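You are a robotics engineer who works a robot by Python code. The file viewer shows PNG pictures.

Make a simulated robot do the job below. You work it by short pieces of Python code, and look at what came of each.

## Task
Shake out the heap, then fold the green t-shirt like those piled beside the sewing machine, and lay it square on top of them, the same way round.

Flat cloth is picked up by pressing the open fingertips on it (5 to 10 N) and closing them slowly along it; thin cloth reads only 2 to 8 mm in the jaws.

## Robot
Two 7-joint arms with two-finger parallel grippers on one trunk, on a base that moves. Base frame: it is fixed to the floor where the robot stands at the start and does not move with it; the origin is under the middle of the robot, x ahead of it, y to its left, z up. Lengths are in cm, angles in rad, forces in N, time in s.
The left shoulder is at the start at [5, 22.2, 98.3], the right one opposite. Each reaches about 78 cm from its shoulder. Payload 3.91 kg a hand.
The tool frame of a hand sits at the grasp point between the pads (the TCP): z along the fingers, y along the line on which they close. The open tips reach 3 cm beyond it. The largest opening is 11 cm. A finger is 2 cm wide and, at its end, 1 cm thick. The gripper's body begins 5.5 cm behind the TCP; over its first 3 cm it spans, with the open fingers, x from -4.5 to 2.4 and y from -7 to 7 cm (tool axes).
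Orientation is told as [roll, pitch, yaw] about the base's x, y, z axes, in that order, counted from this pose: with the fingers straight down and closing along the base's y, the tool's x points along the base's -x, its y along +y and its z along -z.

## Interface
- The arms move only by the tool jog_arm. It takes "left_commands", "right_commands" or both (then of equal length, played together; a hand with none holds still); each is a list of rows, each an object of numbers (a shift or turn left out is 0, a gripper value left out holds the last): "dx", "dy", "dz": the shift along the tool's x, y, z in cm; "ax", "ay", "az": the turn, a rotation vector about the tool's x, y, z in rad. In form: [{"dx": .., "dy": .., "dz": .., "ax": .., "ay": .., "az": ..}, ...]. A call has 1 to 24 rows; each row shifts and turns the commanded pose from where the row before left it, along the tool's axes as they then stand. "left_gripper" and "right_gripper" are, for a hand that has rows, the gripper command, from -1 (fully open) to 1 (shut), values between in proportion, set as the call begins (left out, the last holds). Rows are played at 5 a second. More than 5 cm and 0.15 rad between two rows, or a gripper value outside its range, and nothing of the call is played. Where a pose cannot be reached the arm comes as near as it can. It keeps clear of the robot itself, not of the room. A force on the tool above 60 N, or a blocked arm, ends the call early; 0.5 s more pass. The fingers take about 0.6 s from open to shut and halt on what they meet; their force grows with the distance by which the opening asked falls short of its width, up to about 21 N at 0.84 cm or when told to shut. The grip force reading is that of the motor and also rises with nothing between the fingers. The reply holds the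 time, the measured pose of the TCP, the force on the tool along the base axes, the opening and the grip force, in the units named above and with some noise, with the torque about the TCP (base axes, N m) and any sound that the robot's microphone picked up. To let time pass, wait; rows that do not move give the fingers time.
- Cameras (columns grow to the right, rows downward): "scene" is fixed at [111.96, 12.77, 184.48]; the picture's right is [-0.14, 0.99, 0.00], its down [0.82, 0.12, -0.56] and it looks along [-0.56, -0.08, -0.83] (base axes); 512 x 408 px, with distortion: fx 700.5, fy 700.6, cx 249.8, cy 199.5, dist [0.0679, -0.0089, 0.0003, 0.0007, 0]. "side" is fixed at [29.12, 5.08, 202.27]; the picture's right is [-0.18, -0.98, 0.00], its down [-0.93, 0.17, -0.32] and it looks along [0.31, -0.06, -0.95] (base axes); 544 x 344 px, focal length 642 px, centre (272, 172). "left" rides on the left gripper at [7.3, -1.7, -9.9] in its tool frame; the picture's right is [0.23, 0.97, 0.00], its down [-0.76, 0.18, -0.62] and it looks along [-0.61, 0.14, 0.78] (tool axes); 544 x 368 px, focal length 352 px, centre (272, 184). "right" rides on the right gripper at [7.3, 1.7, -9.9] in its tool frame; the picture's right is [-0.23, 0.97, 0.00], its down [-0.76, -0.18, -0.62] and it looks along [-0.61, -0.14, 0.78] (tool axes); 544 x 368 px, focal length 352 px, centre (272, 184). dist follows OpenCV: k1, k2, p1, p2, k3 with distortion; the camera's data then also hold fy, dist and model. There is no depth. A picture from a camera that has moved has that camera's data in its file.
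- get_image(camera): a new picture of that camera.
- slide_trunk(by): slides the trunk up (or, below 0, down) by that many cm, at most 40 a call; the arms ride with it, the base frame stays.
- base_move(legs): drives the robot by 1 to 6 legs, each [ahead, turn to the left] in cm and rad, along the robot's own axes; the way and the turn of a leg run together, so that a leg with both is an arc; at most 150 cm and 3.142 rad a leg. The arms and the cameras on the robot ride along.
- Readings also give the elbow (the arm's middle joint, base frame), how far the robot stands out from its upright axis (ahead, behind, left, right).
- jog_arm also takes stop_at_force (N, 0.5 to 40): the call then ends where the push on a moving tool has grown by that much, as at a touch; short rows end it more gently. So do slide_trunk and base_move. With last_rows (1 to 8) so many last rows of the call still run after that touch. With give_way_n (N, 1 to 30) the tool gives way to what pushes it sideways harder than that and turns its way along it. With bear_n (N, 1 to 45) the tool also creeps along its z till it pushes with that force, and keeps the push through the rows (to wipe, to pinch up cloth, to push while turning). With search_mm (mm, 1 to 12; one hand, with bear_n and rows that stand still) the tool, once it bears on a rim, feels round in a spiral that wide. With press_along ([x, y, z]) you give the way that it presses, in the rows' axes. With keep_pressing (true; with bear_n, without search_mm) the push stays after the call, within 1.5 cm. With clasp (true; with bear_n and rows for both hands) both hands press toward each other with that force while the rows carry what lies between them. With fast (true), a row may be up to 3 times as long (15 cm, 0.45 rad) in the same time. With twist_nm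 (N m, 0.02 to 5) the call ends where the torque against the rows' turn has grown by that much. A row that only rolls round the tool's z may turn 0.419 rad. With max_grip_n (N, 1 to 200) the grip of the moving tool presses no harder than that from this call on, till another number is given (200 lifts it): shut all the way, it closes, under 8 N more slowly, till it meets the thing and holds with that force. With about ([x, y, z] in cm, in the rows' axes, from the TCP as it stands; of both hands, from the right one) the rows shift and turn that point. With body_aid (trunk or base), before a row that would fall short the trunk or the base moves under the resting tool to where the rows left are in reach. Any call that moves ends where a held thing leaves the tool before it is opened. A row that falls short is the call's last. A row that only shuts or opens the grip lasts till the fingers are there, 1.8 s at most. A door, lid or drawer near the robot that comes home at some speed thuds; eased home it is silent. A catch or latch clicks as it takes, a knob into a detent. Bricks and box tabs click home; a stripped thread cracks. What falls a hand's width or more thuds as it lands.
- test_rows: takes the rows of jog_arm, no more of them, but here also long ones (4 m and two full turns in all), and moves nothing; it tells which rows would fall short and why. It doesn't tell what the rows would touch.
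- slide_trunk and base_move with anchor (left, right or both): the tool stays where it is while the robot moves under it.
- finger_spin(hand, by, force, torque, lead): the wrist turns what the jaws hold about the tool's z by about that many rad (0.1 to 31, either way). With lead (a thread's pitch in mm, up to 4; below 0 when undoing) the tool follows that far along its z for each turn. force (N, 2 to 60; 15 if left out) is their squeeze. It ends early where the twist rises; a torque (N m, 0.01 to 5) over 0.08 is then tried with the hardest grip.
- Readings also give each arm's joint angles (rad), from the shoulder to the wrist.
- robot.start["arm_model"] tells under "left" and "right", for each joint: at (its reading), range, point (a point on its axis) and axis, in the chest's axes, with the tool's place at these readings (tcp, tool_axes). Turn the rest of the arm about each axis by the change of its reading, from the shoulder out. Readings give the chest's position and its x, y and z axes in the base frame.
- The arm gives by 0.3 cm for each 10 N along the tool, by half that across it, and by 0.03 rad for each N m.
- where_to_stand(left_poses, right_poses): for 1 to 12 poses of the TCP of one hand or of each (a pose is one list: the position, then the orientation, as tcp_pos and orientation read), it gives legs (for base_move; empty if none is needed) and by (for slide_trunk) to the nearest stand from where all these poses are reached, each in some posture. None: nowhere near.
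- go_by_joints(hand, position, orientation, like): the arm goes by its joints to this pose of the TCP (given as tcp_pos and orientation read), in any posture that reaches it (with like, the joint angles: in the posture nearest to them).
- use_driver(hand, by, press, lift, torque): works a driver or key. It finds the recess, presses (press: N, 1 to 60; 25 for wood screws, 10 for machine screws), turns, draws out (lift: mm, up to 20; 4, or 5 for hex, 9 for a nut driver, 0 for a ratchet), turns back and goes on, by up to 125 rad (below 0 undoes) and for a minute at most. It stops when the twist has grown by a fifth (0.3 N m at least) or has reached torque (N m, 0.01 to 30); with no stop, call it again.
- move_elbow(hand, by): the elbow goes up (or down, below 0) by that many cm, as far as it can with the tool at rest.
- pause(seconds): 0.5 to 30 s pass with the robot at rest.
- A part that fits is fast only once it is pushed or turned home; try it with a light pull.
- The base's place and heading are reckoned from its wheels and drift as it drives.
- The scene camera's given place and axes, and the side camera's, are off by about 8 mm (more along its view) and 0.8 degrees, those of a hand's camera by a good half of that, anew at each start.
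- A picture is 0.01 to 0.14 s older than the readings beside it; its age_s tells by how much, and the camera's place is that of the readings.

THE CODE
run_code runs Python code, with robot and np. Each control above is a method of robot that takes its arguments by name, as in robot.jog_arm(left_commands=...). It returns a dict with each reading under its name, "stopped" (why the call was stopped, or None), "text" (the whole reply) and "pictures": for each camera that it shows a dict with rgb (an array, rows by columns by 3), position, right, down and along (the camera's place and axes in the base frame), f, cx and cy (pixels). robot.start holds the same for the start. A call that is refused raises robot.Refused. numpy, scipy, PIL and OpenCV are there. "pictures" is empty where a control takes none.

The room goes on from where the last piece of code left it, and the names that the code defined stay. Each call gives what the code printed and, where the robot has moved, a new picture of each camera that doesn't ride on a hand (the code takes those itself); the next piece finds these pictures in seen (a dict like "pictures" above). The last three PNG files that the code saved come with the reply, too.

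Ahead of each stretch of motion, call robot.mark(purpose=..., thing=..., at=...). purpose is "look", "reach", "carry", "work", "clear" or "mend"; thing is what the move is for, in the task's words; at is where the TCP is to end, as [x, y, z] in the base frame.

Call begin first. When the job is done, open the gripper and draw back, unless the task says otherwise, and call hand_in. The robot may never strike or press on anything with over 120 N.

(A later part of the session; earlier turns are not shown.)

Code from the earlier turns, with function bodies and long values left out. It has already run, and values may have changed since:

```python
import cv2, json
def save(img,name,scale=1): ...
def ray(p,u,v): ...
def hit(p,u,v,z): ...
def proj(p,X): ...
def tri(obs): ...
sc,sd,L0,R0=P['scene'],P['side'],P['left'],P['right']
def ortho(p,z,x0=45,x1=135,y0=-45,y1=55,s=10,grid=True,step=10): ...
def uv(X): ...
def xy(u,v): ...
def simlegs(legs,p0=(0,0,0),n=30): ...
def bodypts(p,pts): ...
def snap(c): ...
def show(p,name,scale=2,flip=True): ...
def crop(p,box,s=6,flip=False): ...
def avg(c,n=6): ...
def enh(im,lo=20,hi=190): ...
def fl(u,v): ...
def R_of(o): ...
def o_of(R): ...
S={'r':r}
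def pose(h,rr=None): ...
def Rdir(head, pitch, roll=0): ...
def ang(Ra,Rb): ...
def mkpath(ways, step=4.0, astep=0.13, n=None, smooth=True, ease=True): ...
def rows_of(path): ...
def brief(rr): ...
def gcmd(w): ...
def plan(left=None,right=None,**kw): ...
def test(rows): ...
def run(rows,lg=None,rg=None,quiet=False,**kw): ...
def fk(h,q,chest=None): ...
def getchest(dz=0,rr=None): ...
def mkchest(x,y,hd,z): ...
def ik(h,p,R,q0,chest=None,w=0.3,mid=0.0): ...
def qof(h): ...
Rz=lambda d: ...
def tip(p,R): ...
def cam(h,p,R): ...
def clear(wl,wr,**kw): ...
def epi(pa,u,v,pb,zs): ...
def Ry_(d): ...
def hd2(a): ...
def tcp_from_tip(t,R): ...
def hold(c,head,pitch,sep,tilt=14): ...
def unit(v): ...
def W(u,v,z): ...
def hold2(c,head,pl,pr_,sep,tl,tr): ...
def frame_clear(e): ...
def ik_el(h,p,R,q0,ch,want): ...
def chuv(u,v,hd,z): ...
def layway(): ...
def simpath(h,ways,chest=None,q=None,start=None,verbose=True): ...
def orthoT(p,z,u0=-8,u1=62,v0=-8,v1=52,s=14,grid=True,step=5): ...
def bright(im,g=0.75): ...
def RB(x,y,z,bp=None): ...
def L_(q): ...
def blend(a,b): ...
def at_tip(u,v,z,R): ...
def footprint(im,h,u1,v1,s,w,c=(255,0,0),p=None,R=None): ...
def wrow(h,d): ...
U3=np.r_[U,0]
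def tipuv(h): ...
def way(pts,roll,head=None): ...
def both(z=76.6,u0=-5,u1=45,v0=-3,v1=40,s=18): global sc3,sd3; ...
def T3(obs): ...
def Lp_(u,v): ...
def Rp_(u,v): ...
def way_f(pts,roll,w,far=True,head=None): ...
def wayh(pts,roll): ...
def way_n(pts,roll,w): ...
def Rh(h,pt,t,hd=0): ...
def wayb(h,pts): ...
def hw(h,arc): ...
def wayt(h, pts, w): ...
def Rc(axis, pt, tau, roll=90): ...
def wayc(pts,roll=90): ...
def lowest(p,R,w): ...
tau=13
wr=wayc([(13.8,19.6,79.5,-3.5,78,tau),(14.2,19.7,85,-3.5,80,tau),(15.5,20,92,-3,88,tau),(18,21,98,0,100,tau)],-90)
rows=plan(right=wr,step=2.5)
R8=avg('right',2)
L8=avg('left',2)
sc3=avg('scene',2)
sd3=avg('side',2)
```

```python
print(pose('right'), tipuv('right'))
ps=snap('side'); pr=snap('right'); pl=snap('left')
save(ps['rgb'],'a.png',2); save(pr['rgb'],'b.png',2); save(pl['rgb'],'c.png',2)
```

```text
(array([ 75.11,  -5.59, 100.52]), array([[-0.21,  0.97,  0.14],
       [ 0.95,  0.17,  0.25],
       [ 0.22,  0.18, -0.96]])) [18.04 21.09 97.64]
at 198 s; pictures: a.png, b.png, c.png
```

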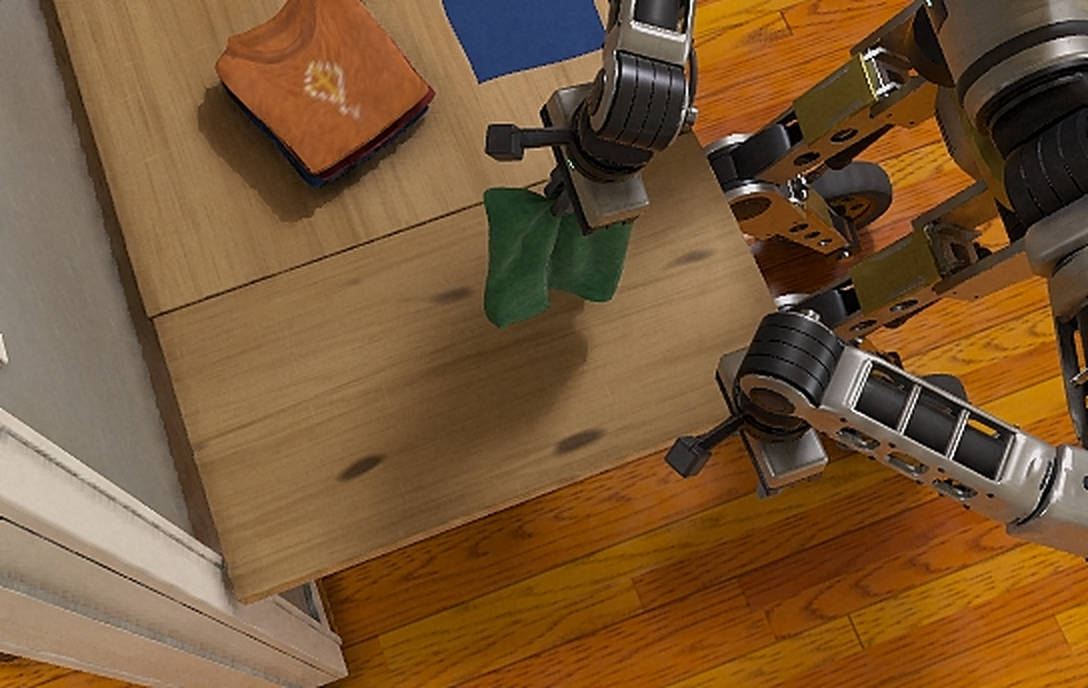

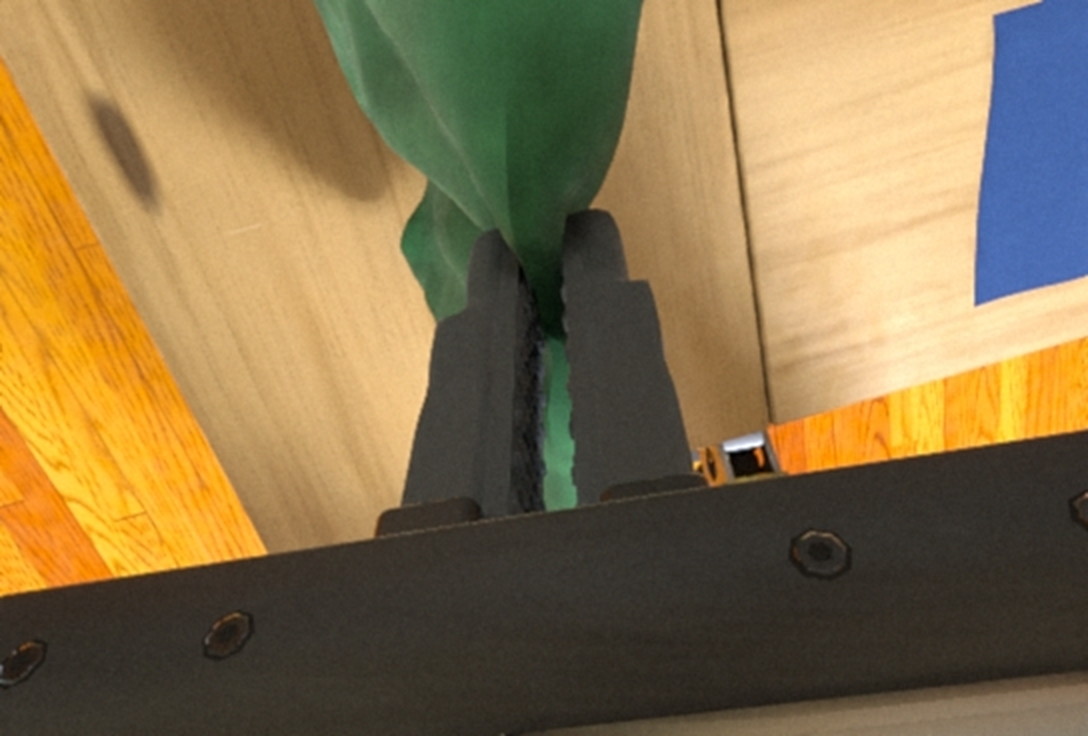

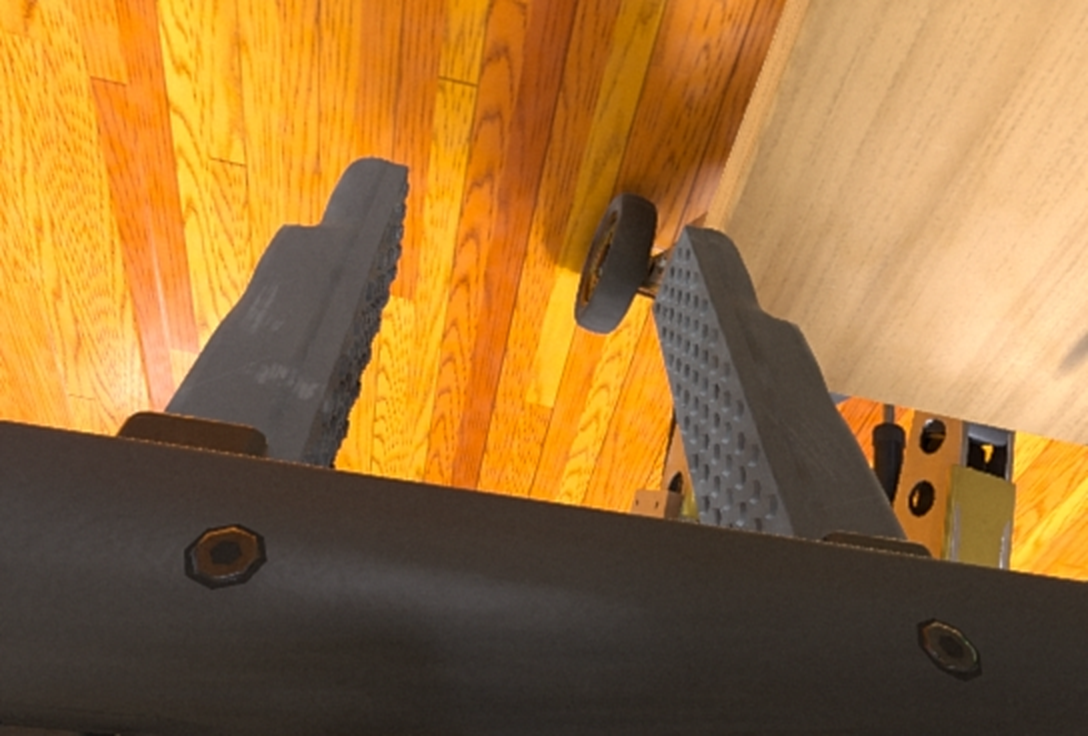

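```python
sd4=avg('side',4); sc4=avg('scene',4)
save(bright(sc4['rgb']),'a.png',2)
save(bright(crop(sd4,(220,70,340,190),7)),'b.png')
print(sc4['position'],uv(np.array(sc4['position'])),sd4['position'],uv(np.array(sd4['position'])))
```

```text
[111.96  12.77 184.48] [57.02 31.98] [ 29.12   5.09 202.27] [-25.87  39.09]
at 198 s; pictures: a.png, b.png
```

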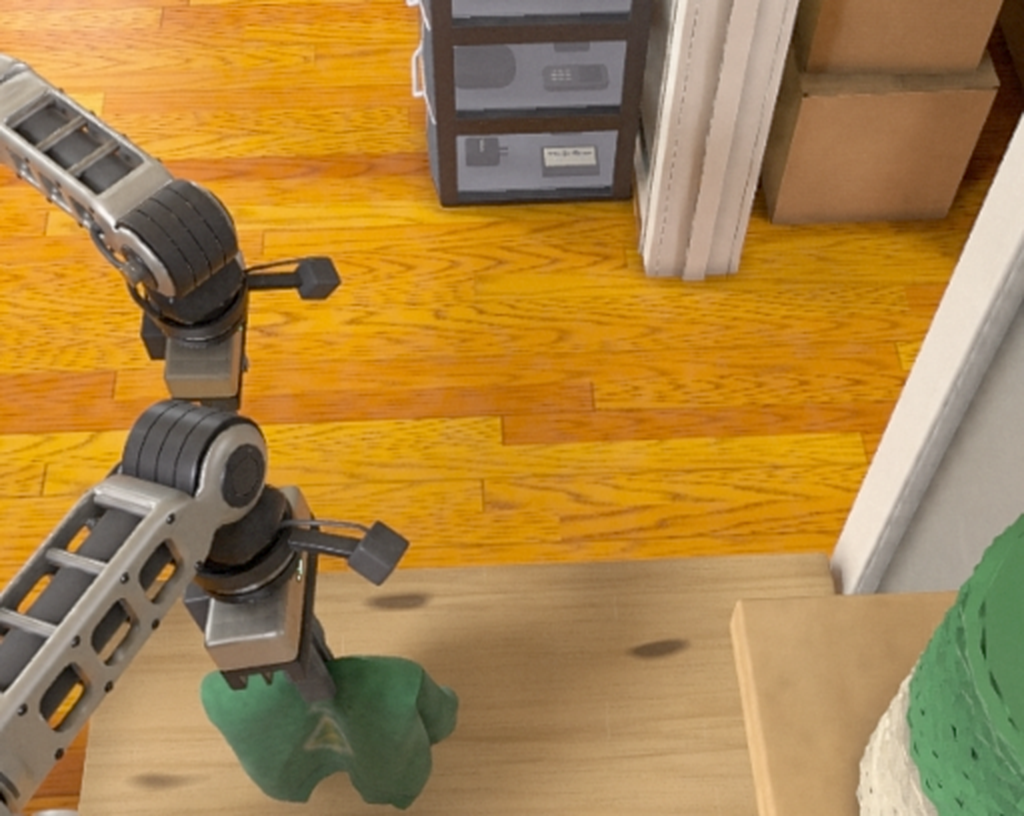

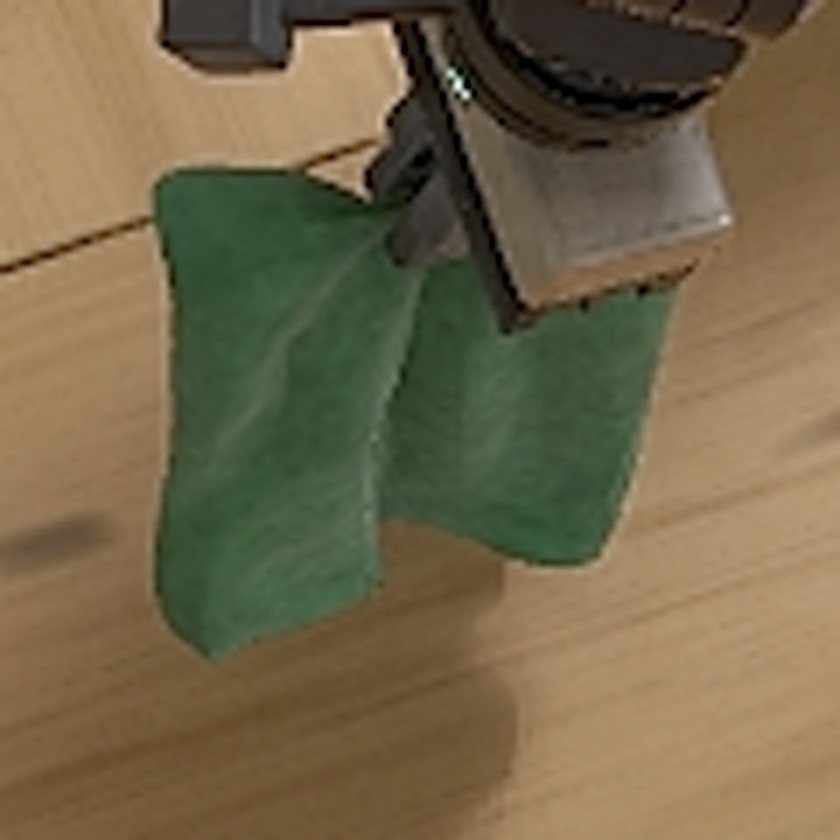

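```python
print(T3([(sd4,220+215/7,70+655/7),(sc4,455/2,703/2)]))
print(T3([(sd4,220+165/7,70+180/7),(sc4,415/2,662/2)]))
for z in (78,80,82,84):
    print(z,'hem',[uv(hit(sd4,220+a/7,70+b/7,z)) for a,b in ((215,655),(378,585),(385,520),(590,560))],'collar',[uv(hit(sc4,a/2,b/2,z)) for a,b in ((405,807),(365,800),(345,770),(305,800),(270,795))])
print(S['r']['text'])
```

```text
(array([15.19, 29.04, 81.8 ]), [0.86, 0.86])
(array([ 20.48,  27.35, 101.6 ]), [0.46, 0.46])
78 hem [array([16.42, 27.84]), array([16.78, 22.59]), array([18.63, 21.68]), array([15.32, 16.46])] collar [array([21.93, 25.89]), array([21.29, 22.82]), array([18.9 , 21.22]), array([21.12, 18.24]), array([20.63, 15.54])]
80 hem [array([15.74, 28.02]), array([16.1 , 22.86]), array([17.91, 21.96]), array([14.65, 16.82])] collar [array([22.59, 26.  ]), array([21.96, 22.99]), array([19.61, 21.42]), array([21.79, 18.49]), array([21.32, 15.85])]
82 hem [array([15.06, 28.2 ]), array([15.41, 23.12]), array([17.2 , 22.24]), array([13.99, 17.19])] collar [array([23.25, 26.11]), array([22.63, 23.17]), array([20.33, 21.62]), array([22.47, 18.75]), array([22.  , 16.16])]
84 hem [array([14.38, 28.38]), array([14.72, 23.39]), array([16.48, 22.52]), array([13.33, 17.55])] collar [array([23.91, 26.23]), array([23.3 , 23.34]), array([21.04, 21.82]), array([23.14, 19.01]), array([22.68, 16.47])]
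t: 196.3
left_tcp_pos: [51.26, -18.42, 94.17]
left_orientation: [-0.089, -0.002, -1.393]
left_wrist_force: [1.9, 0.0, -0.5]
left_torque: [-0.07, 0.22, 0.05]
left_grip_width: 5.04
left_grasp_force: 0.1
left_joint angles: [2.176, 1.374, -1.957, 2.079, -1.431, 1.763, 0.789]
left_elbow: [37.9, -42.4, 109.1]
right_tcp_pos: [75.11, -5.59, 100.52]
right_orientation: [0.187, 0.218, -1.351]
right_wrist_force: [-0.4, 0.9, -0.7]
right_torque: [-0.27, -0.06, -0.23]
right_grip_width: 0.66
right_grasp_force: 10.9
right_joint angles: [2.128, -0.283, -1.878, 1.023, -1.155, 1.555, 1.082]
right_elbow: [99.6, -20.4, 119.6]
right joints allow a turn about the tool's z of: [1.92, -4.014]
trunk travel left (down, up): [-29.6, 18.7]
robot x, y, heading: [89.64, -50.27, 1.642]
stands out: [53.0, 29.0, 58.0, 29.0]
chest position: [89.69, -50.31, 105.32]
chest axes: [[-0.0745, 0.9972, -0.0001], [-0.9972, -0.0745, 0.0], [0.0, 0.0001, 1.0]]
stops so far: 1
at 198 s; pictures: none, as the robot has not moved
```

```python
def draw(p,pts,box,s,col=(255,0,255)):
    im=bright(crop(p,box,s)).copy()
    for X in pts:
        m=(proj(p,X)+.5-np.array(box[:2]))*s
        cv2.circle(im,tuple(m.round().astype(int).tolist()),4,col,-1)
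    return im
pR,RR=pose('right')
fing=[pR+RR@[x,y,3] for x in (-1,1) for y in (-1.3,1.3)]
pts=[W(18,21+d,z) for d in (-7.7,0,7.7) for z in (99.4,80.4)]
a=draw(sd4,fing+pts,(220,70,340,190),6); b=draw(sc4,fing+pts,(90,288,240,408),6)
save(np.hstack([a,b]),'a.png')
print(S['r'].keys())
c0=np.array([38.9,34.3]); ax=np.array([np.cos(np.radians(20)),np.sin(np.radians(20))])
def sp(s,z,pt,tau=13,a=20,l=0): 
    q=c0+s*ax+l*np.array([-ax[1],ax[0]]); return (q[0],q[1],z,a,pt,tau)
for pts in ([(38,32,104,14,115,13),sp(21,104,135,15),sp(21,100,135,15),sp(15,97,137,14),sp(8,91,139,13),sp(2,85,140,13)],
            [(38,32,104,14,115,13),sp(22,104,140,18),sp(22,100,140,18),sp(15,97,140,15),sp(8,91,140,13),sp(2,85,140,13)]):
    simpath('right',wayc(pts,-90)); print()
```

```text
dict_keys(['stopped', 'text', 't', 'left_tcp_pos', 'left_orientation', 'left_wrist_force', 'left_torque', 'left_grip_width', 'left_grasp_force', 'left_joint angles', 'left_elbow', 'right_tcp_pos', 'right_orientation', 'right_wrist_force', 'right_torque', 'right_grip_width', 'right_grasp_force', 'right_joint angles', 'right_elbow', "right joints allow a turn about the tool's z of", 'trunk travel left (down, up)', 'robot x, y, heading', 'stands out', 'chest position', 'chest axes', 'stops so far', 'pictures'])
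   right [36.96 31.05] 106.6 err 0.0 0.00 q [ 2.15  0.01 -2.02  0.92 -1.35  1.58  0.38] elbow uv [47.59  1.94] 121 clr 53.6
   right [56.97 40.05] 106.0 err 0.0 0.00 q [ 2.03  0.18 -2.23  0.73 -1.63  1.27 -0.05] elbow uv [53.17  2.95] 117 clr 52.5
   right [56.97 40.05] 102.0 err 0.0 0.00 q [ 2.    0.21 -2.26  0.82 -1.67  1.22  0.05] elbow uv [54.07  3.18] 116 clr 52.3
   right [51.24 38.02] 99.0 err 0.0 0.00 q [ 2.01  0.15 -2.29  1.   -1.72  1.28  0.28] elbow uv [52.28  3.43] 117 clr 52.1
   right [44.58 35.65] 92.9 err 0.0 0.00 q [ 1.94  0.02 -2.31  1.09 -1.76  1.34  0.52] elbow uv [48.56  4.69] 115 clr 50.8
   right [38.91 33.58] 86.9 err 0.0 0.00 q [ 1.83 -0.12 -2.33  1.07 -1.79  1.37  0.68] elbow uv [44.5   5.61] 112 clr 49.9

   right [36.96 31.05] 106.6 err 0.0 0.00 q [ 2.15  0.01 -2.02  0.92 -1.35  1.58  0.38] elbow uv [47.59  1.94] 121 clr 53.6
   right [57.84 40.21] 105.8 err 0.0 0.00 q [ 2.07  0.23 -2.28  0.87 -1.73  1.19  0.04] elbow uv [54.69  2.18] 118 clr 53.3
   right [57.84 40.21] 101.8 err 0.0 0.00 q [ 2.03  0.25 -2.31  0.94 -1.77  1.15  0.14] elbow uv [55.25  2.56] 117 clr 52.9
   right [51.17 37.94] 98.9 err 0.0 0.00 q [ 2.02  0.15 -2.31  1.05 -1.77  1.27  0.33] elbow uv [52.25  3.34] 117 clr 52.2
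   right [44.54 35.64] 92.9 err 0.0 0.00 q [ 1.94  0.01 -2.32  1.09 -1.77  1.35  0.53] elbow uv [48.4   4.73] 115 clr 50.8
   right [38.91 33.58] 86.9 err 0.0 0.00 q [ 1.83 -0.12 -2.33  1.07 -1.79  1.38  0.68] elbow uv [44.56  5.63] 112 clr 49.9
at 198 s; pictures: a.png
```

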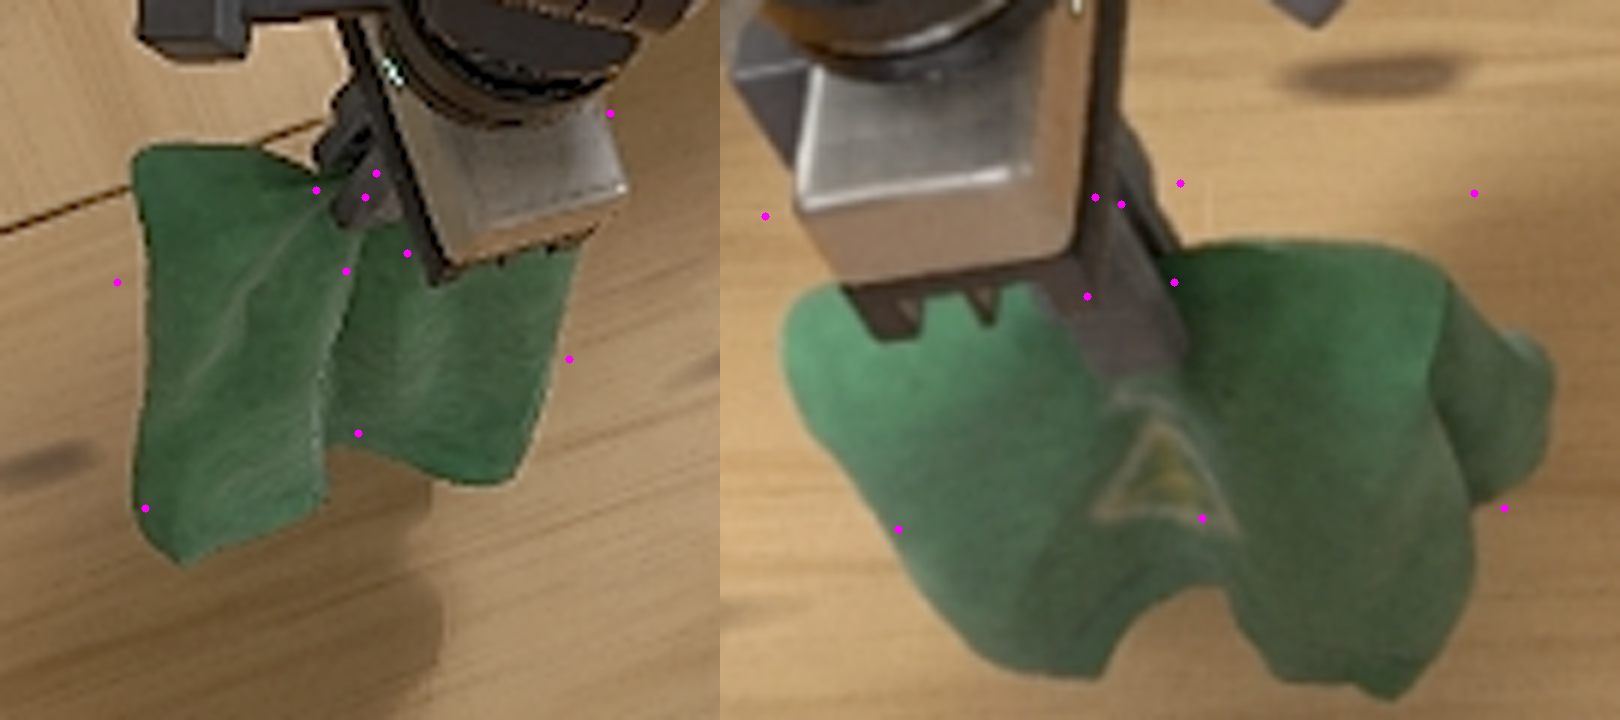

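```python
robot.mark(purpose='carry',thing='folded green t-shirt',at=list(map(float,wayc([sp(2,85,140,13)],-90)[0][0].round(1))))
rows=plan(right=wayc([(27,26,102.5,7,108,13),(38,32.5,104,16,118,13)],-90),step=3.0,astep=.1)
t=test(rows)
rr=run(rows,rg=1)
pr1=avg('right',3); sd5=avg('side',3)
save(bright(pr1['rgb']),'b.png',2); save(bright(sd5['rgb']),'a.png',2); print(tipuv('right'))
```

```text
9 rows: every row is in reach
t 200.4 stopped: None
  left [51.25, -18.42, 94.16] [-0.087, -0.002, -1.391] F [1.7, -0.6, -0.4] w 5.04 0.0 elbow [37.9, -42.4, 109.0] uv [-25.64  -9.21] q [2.176, 1.374, -1.957, 2.079, -1.431, 1.763, 0.789]
  right [92.28, 8.66, 106.48] [0.499, 0.199, -1.009] F [-0.1, -0.2, 0.1] w 0.66 10.2 elbow [107.6, -18.4, 120.6] uv [47.21  2.07] q [2.14, -0.005, -2.016, 0.925, -1.396, 1.587, 0.361]
[ 38.06  32.44 103.9 ]
at 201 s; pictures: scene, side, b.png, a.png
```

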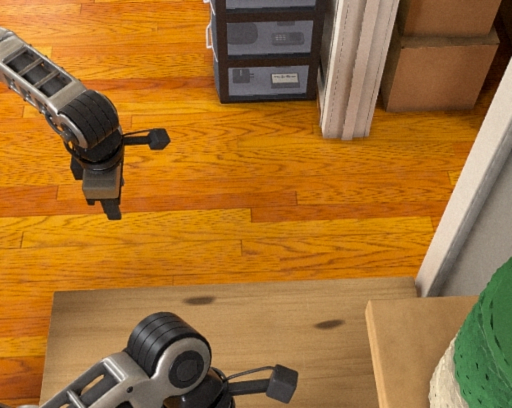

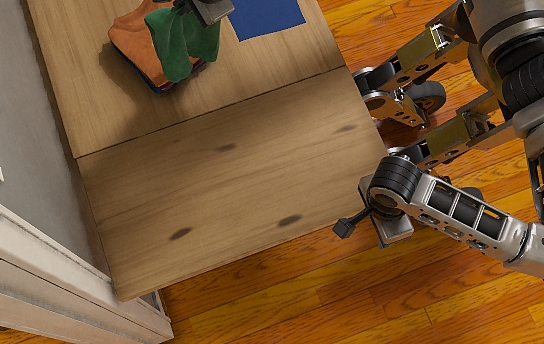

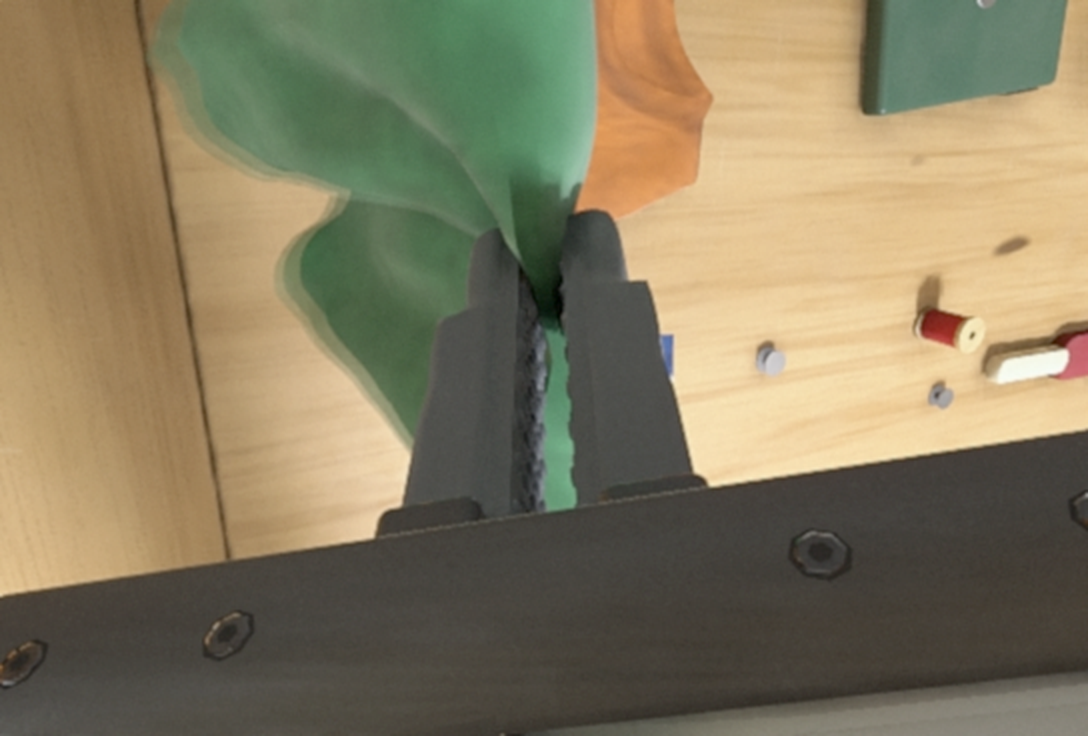

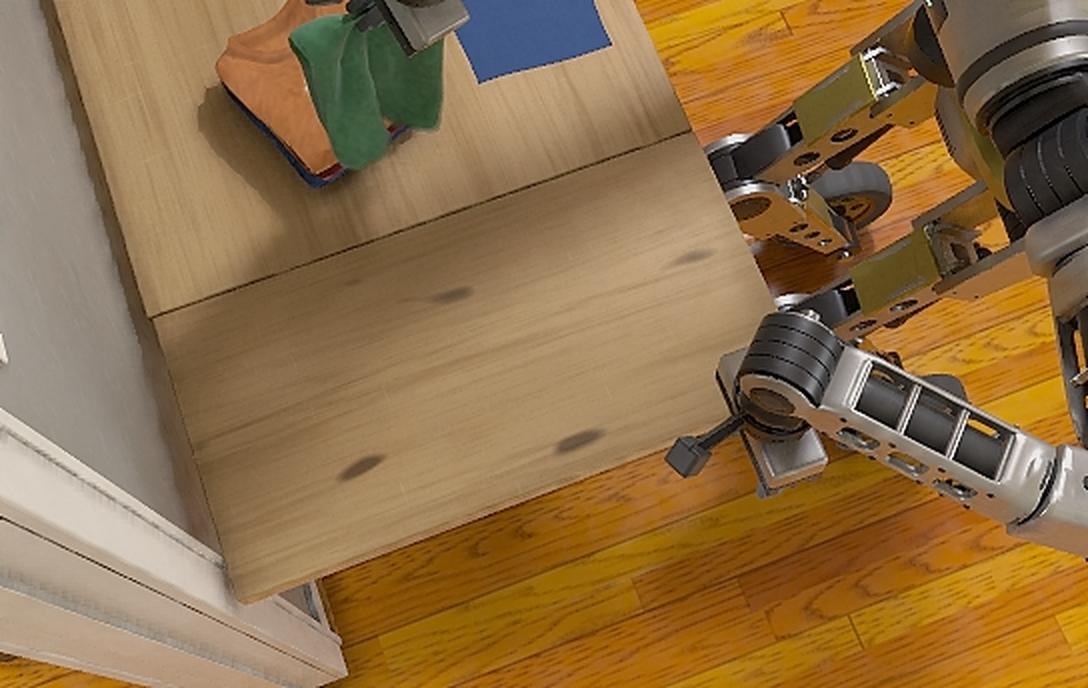

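```python
pr1=avg('right',3)
a=orthoT(pr1,82.8,28,80,15,55,18); b=orthoT(sd,82.8,28,80,15,55,18)
def rect(im,c0,ang,u1,v1,s,col=(0,255,255),w=15.5,L=18.7):
    ax_=np.array([np.cos(np.radians(ang)),np.sin(np.radians(ang))]); n=np.array([-ax_[1],ax_[0]])
    P=[c0+n*w/2,c0+n*w/2+ax_*L,c0-n*w/2+ax_*L,c0-n*w/2]
    px=np.array([[(v1-q[1])*s,(u1-q[0])*s] for q in P]).round().astype(np.int32)
    cv2.polylines(im,[px],True,col,1,cv2.LINE_AA)
    m=[c0,c0+ax_*L]; px=np.array([[(v1-q[1])*s,(u1-q[0])*s] for q in m]).round().astype(np.int32)
    cv2.polylines(im,[px],False,col,1,cv2.LINE_AA)
    return im
a=rect(np.ascontiguousarray(a),c0,20,80,55,18); b=rect(np.ascontiguousarray(b),c0+[1.2,-.75],20,80,55,18)
save(np.hstack([a,b]),'a.png')
```

```text
at 203 s; pictures: a.png
```

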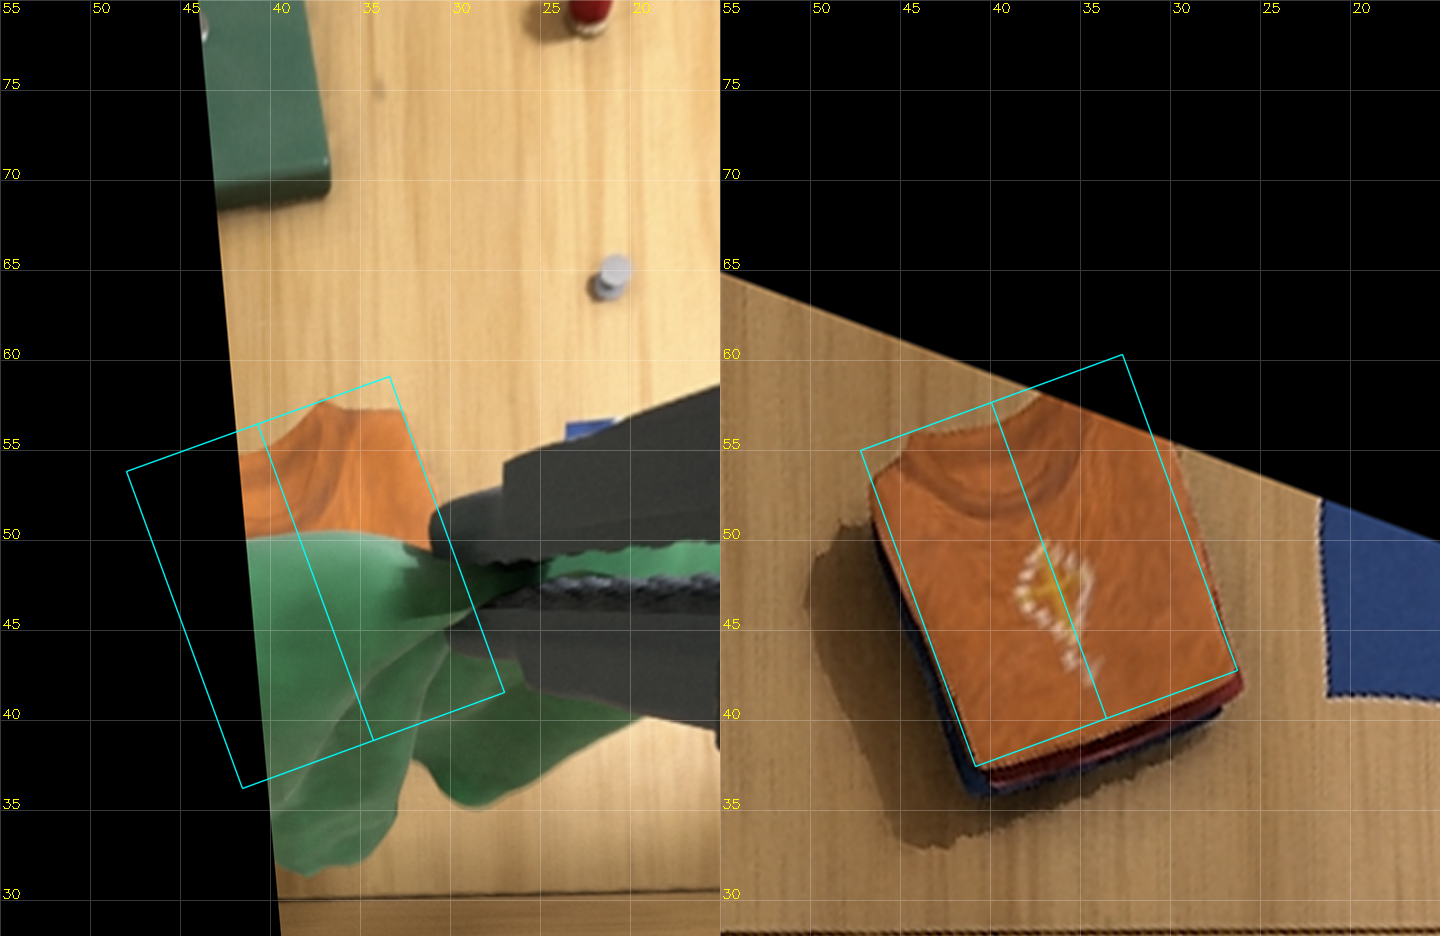

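```python
rows=plan(right=wayc([sp(10,104.3,128,15,a=19),sp(23,103.5,139,18)],-90),step=2.6,astep=.08)
t=test(rows)
simpath('right',wayc([sp(10,104.3,128,15,a=19),sp(23,103.5,139,18),sp(23,99.5,139,17)],-90))
if 'every row' in t['text']:
    rr=run(rows,rg=1)
    import time; time.sleep(1.0)
    pr2=snap('right')
    save(bright(pr2['rgb']),'b.png',2); print(tipuv('right'))
    a=rect(np.ascontiguousarray(orthoT(pr2,82.8,28,80,15,55,18)),c0,20,80,55,18); save(a,'a.png')
```

```text
11 rows: every row is in reach
   right [46.86 36.41] 106.6 err 0.0 0.00 q [ 2.11  0.11 -2.13  0.89 -1.56  1.43  0.15] elbow uv [50.81  2.35] 120 clr 53.1
   right [58.81 40.56] 105.4 err 0.0 0.00 q [ 2.04  0.25 -2.25  0.83 -1.73  1.19  0.01] elbow uv [55.1   2.39] 117 clr 53.1
   right [58.78 40.6 ] 101.4 err 0.0 0.00 q [ 1.99  0.25 -2.28  0.87 -1.77  1.16  0.09] elbow uv [55.29  2.95] 116 clr 52.6
t 206.9 stopped: None
  left [51.26, -18.43, 94.16] [-0.089, -0.002, -1.391] F [1.4, -0.8, -1.3] w 5.04 0.1 elbow [37.9, -42.5, 109.2] uv [-25.65  -9.3 ] q [2.173, 1.375, -1.958, 2.08, -1.435, 1.759, 0.789]
  right [112.12, 21.51, 105.35] [0.878, 0.204, -0.806] F [0.7, 0.2, -0.2] w 0.59 10.1 elbow [115.5, -16.5, 117.2] uv [55.32  2.54] q [2.025, 0.257, -2.204, 0.833, -1.772, 1.206, 0.01]
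[ 60.44  42.15 103.47]
at 208 s; pictures: scene, side, b.png, a.png
```

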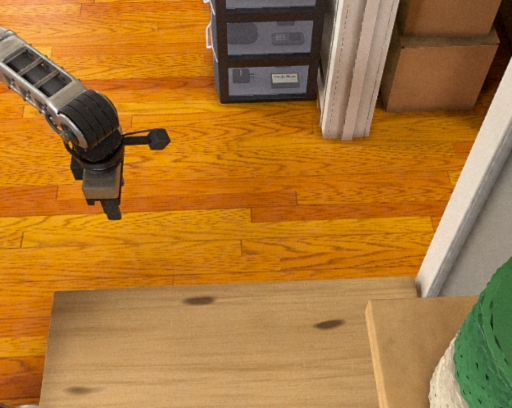

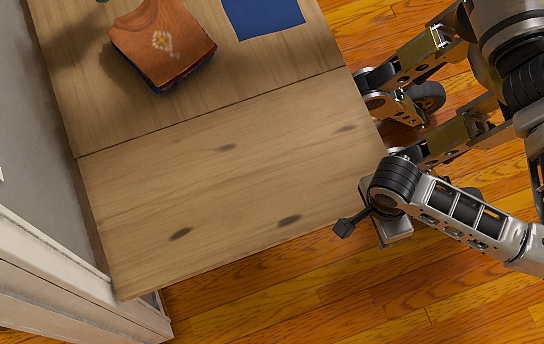

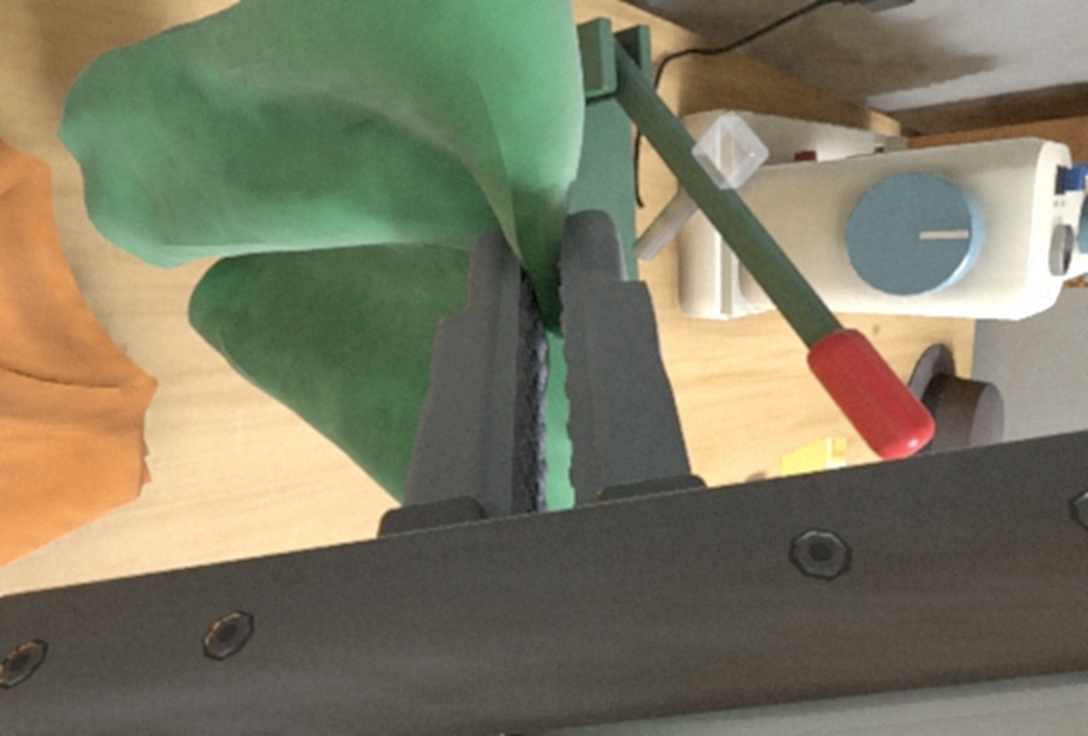

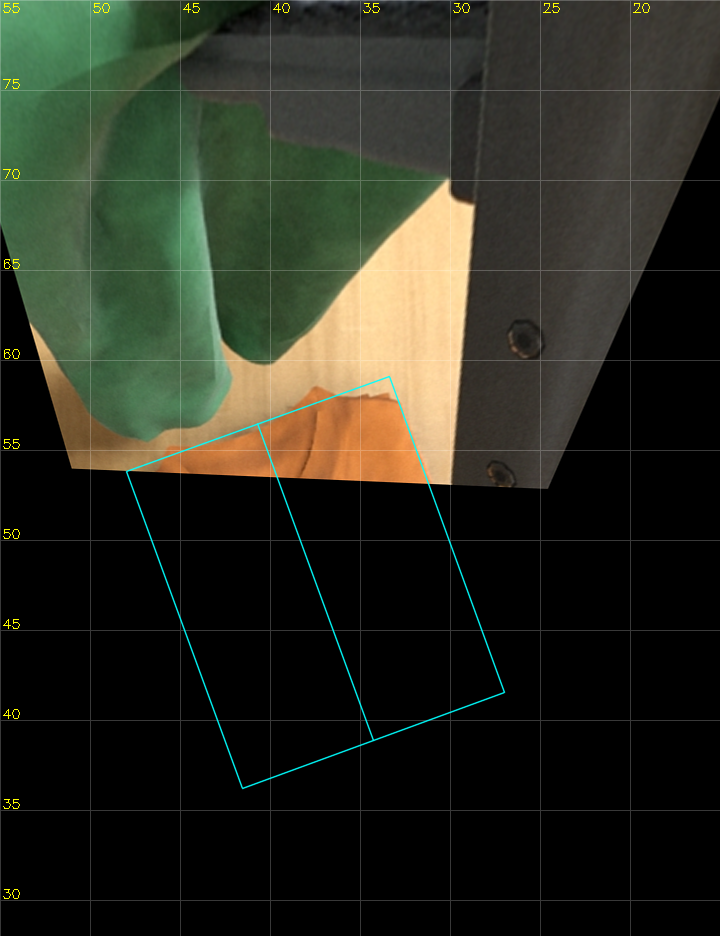

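```python
ptsA=[sp(22.6,99.2,139,16,l=-0.6),sp(19,97.3,141,14,l=-0.2),sp(14,95.3,144,13),sp(9.5,92.3,148,13)]
ptsB=[sp(5.5,88.6,152,13),sp(2.6,85.8,156,13),sp(1.8,84.8,157,13)]
simpath('right',wayc(ptsA+ptsB+[sp(-5,86,157,13)],-90))
for p,R in wayc(ptsB,-90): print(lowest(p,R,0.66))
rows=plan(right=wayc(ptsA,-90),step=1.3,astep=.05)
t=test(rows)
if 'every row' in t['text']:
    rr=run(rows,rg=1)
    pr3=avg('right',2); sd6=avg('side',3)
    save(bright(pr3['rgb']),'b.png',2); print(tipuv('right'))
    save(bright(crop(sd6,(70,0,270,130),6)),'a.png')
```

```text
right [58.58 39.94] 101.1 err 0.0 0.00 q [ 1.98  0.27 -2.24  0.91 -1.81  1.2   0.12] elbow uv [55.78  2.83] 116 clr 52.7
   right [54.95 39.15] 99.1 err 0.0 0.00 q [ 1.97  0.2  -2.26  0.96 -1.84  1.27  0.24] elbow uv [53.76  3.58] 116 clr 51.9
   right [50.06 37.65] 97.0 err 0.0 0.00 q [ 1.96  0.11 -2.28  1.04 -1.87  1.35  0.39] elbow uv [51.16  4.24] 115 clr 51.3
   right [45.73 36.07] 93.8 err 0.0 0.00 q [ 1.91  0.01 -2.31  1.09 -1.91  1.42  0.54] elbow uv [48.29  4.98] 114 clr 50.5
   right [41.87 34.66] 90.0 err 0.0 0.00 q [ 1.83 -0.11 -2.35  1.07 -1.95  1.48  0.65] elbow uv [44.94  5.64] 112 clr 49.9
   right [39.06 33.64] 87.0 err 0.0 0.00 q [ 1.74 -0.21 -2.39  1.   -1.98  1.53  0.71] elbow uv [41.95  5.78] 109 clr 49.7
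   right [38.29 33.36] 85.9 err 0.0 0.00 q [ 1.71 -0.24 -2.41  0.97 -1.99  1.55  0.72] elbow uv [41.07  5.73] 108 clr 49.8
   right [31.9  31.04] 87.1 err 0.0 0.00 q [ 1.69 -0.37 -2.33  0.9  -1.98  1.66  0.7 ] elbow uv [37.27  4.79] 107 clr 50.2
(np.float64(85.83), np.float64(87.32))
(np.float64(82.36), np.float64(84.49))
(np.float64(81.2), np.float64(83.49))
17 rows: every row is in reach
t 212.9 stopped: None
  left [51.27, -18.42, 94.17] [-0.089, -0.002, -1.393] F [2.3, -1.1, -1.6] w 5.04 0.0 elbow [37.9, -42.4, 109.1] uv [-25.64  -9.21] q [2.175, 1.374, -1.958, 2.079, -1.433, 1.761, 0.789]
  right [100.19, 14.78, 93.9] [1.019, 0.12, -0.846] F [-0.4, 0.5, 1.0] w 0.53 21.2 elbow [109.3, -15.0, 113.2] uv [49.49  5.12] q [1.874, 0.051, -2.213, 1.098, -2.002, 1.468, 0.513]
[47.88 37.53 92.34]
at 213 s; pictures: scene, side, b.png, a.png
```

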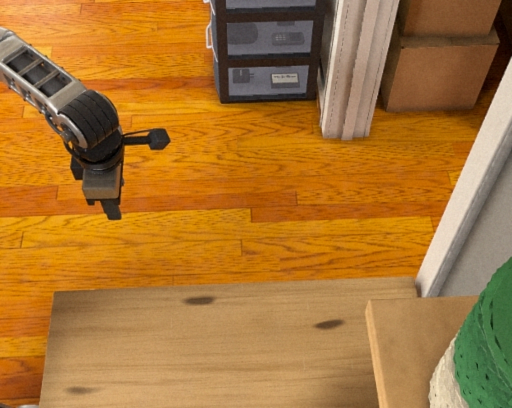

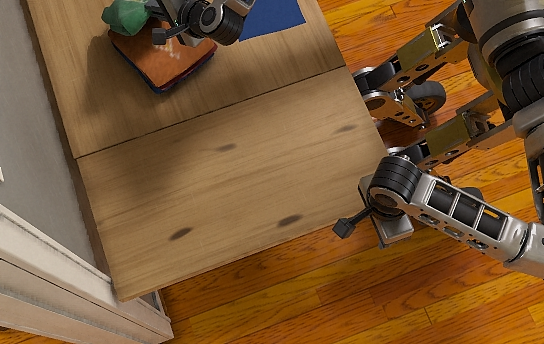

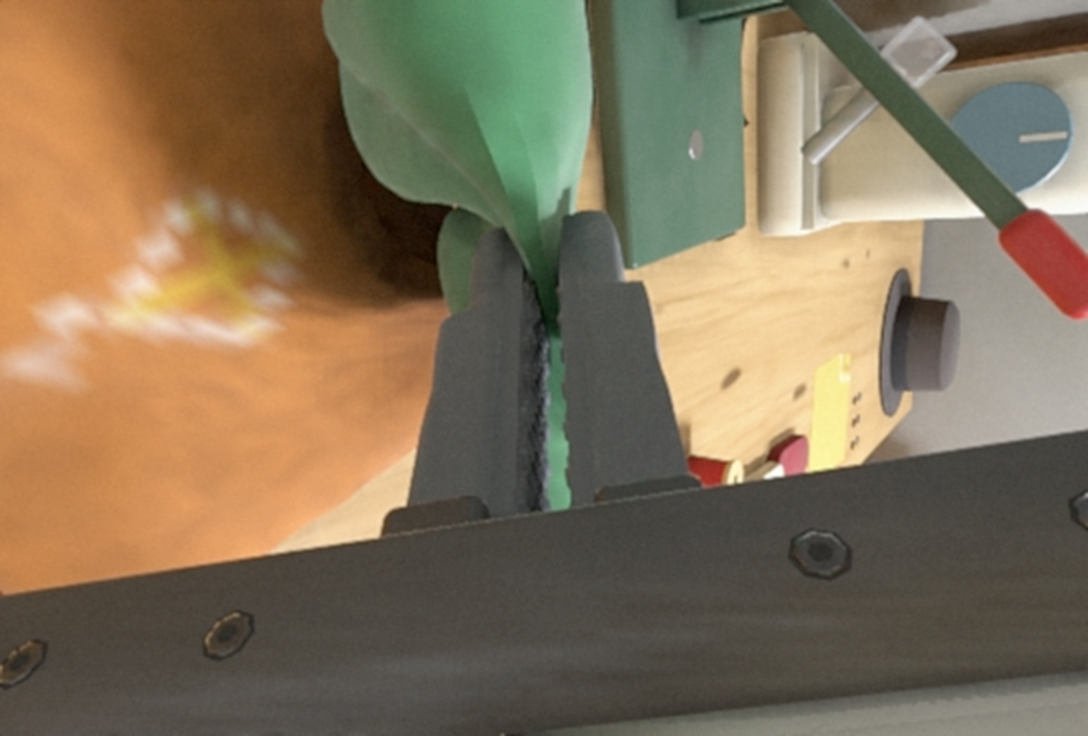

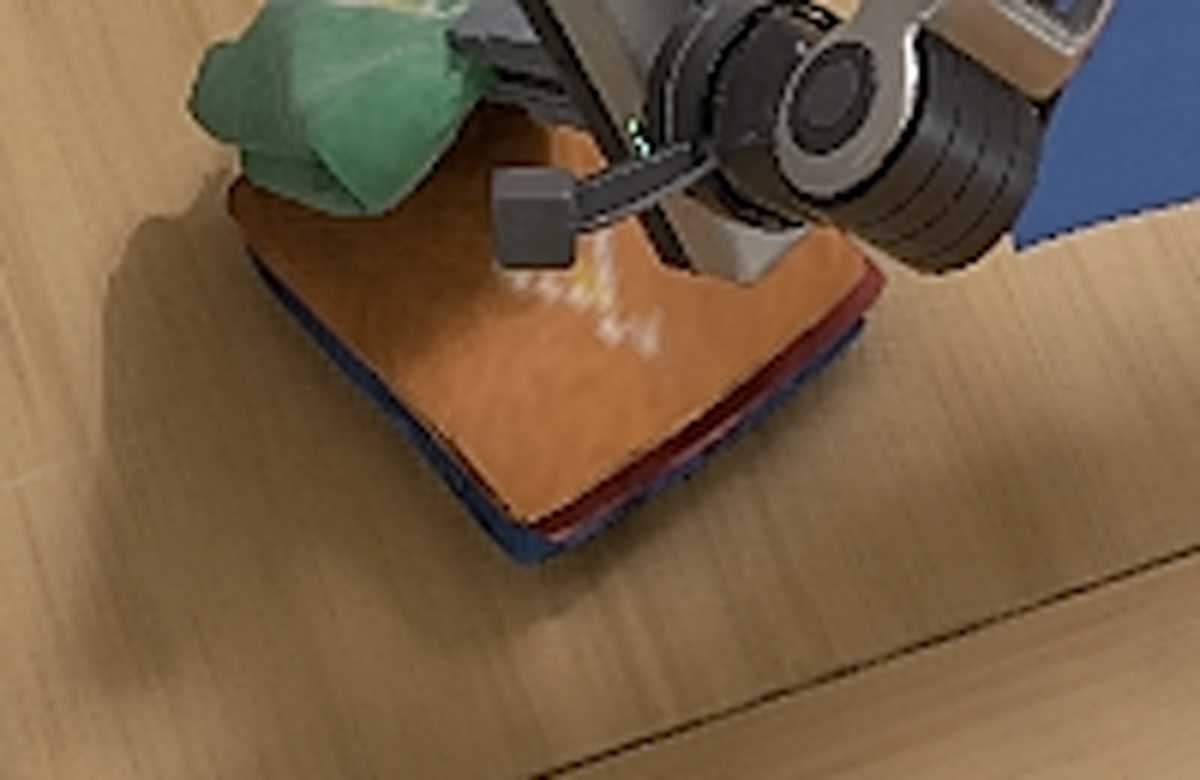

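```python
rows=plan(right=wayc([sp(5.7,88.6,152,13),sp(3.0,85.9,156,13)],-90),step=1.2,astep=.05)
t=test(rows)
if 'every row' in t['text']:
    rr=run(rows,rg=1)
    pr4=avg('right',2); sd7=avg('side',3)
    save(bright(pr4['rgb']),'b.png',2); print(tipuv('right'))
    a=rect(np.ascontiguousarray(orthoT(sd7,84,28,64,18,55,22)),c0+[1.2,-.75],20,64,55,22)
    save(np.hstack([bright(a),bright(crop(sd7,(85,0,217,132),6))[:a.shape[0]]]),'a.png')
```

```text
9 rows: every row is in reach
t 215.6 stopped: None
  left [51.28, -18.41, 94.2] [-0.089, -0.002, -1.393] F [2.2, -1.6, -1.1] w 5.04 0.2 elbow [37.9, -42.4, 109.2] uv [-25.64  -9.21] q [2.189, 1.372, -1.974, 2.079, -1.431, 1.756, 0.789]
  right [94.41, 11.47, 87.04] [1.166, 0.089, -0.838] F [-0.4, 0.5, 0.1] w 0.53 20.1 elbow [103.9, -14.8, 106.6] uv [44.21  6.27] q [1.651, -0.127, -2.185, 1.0, -2.208, 1.637, 0.639]
[41.81 35.35 85.86]
at 216 s; pictures: scene, side, b.png, a.png
```

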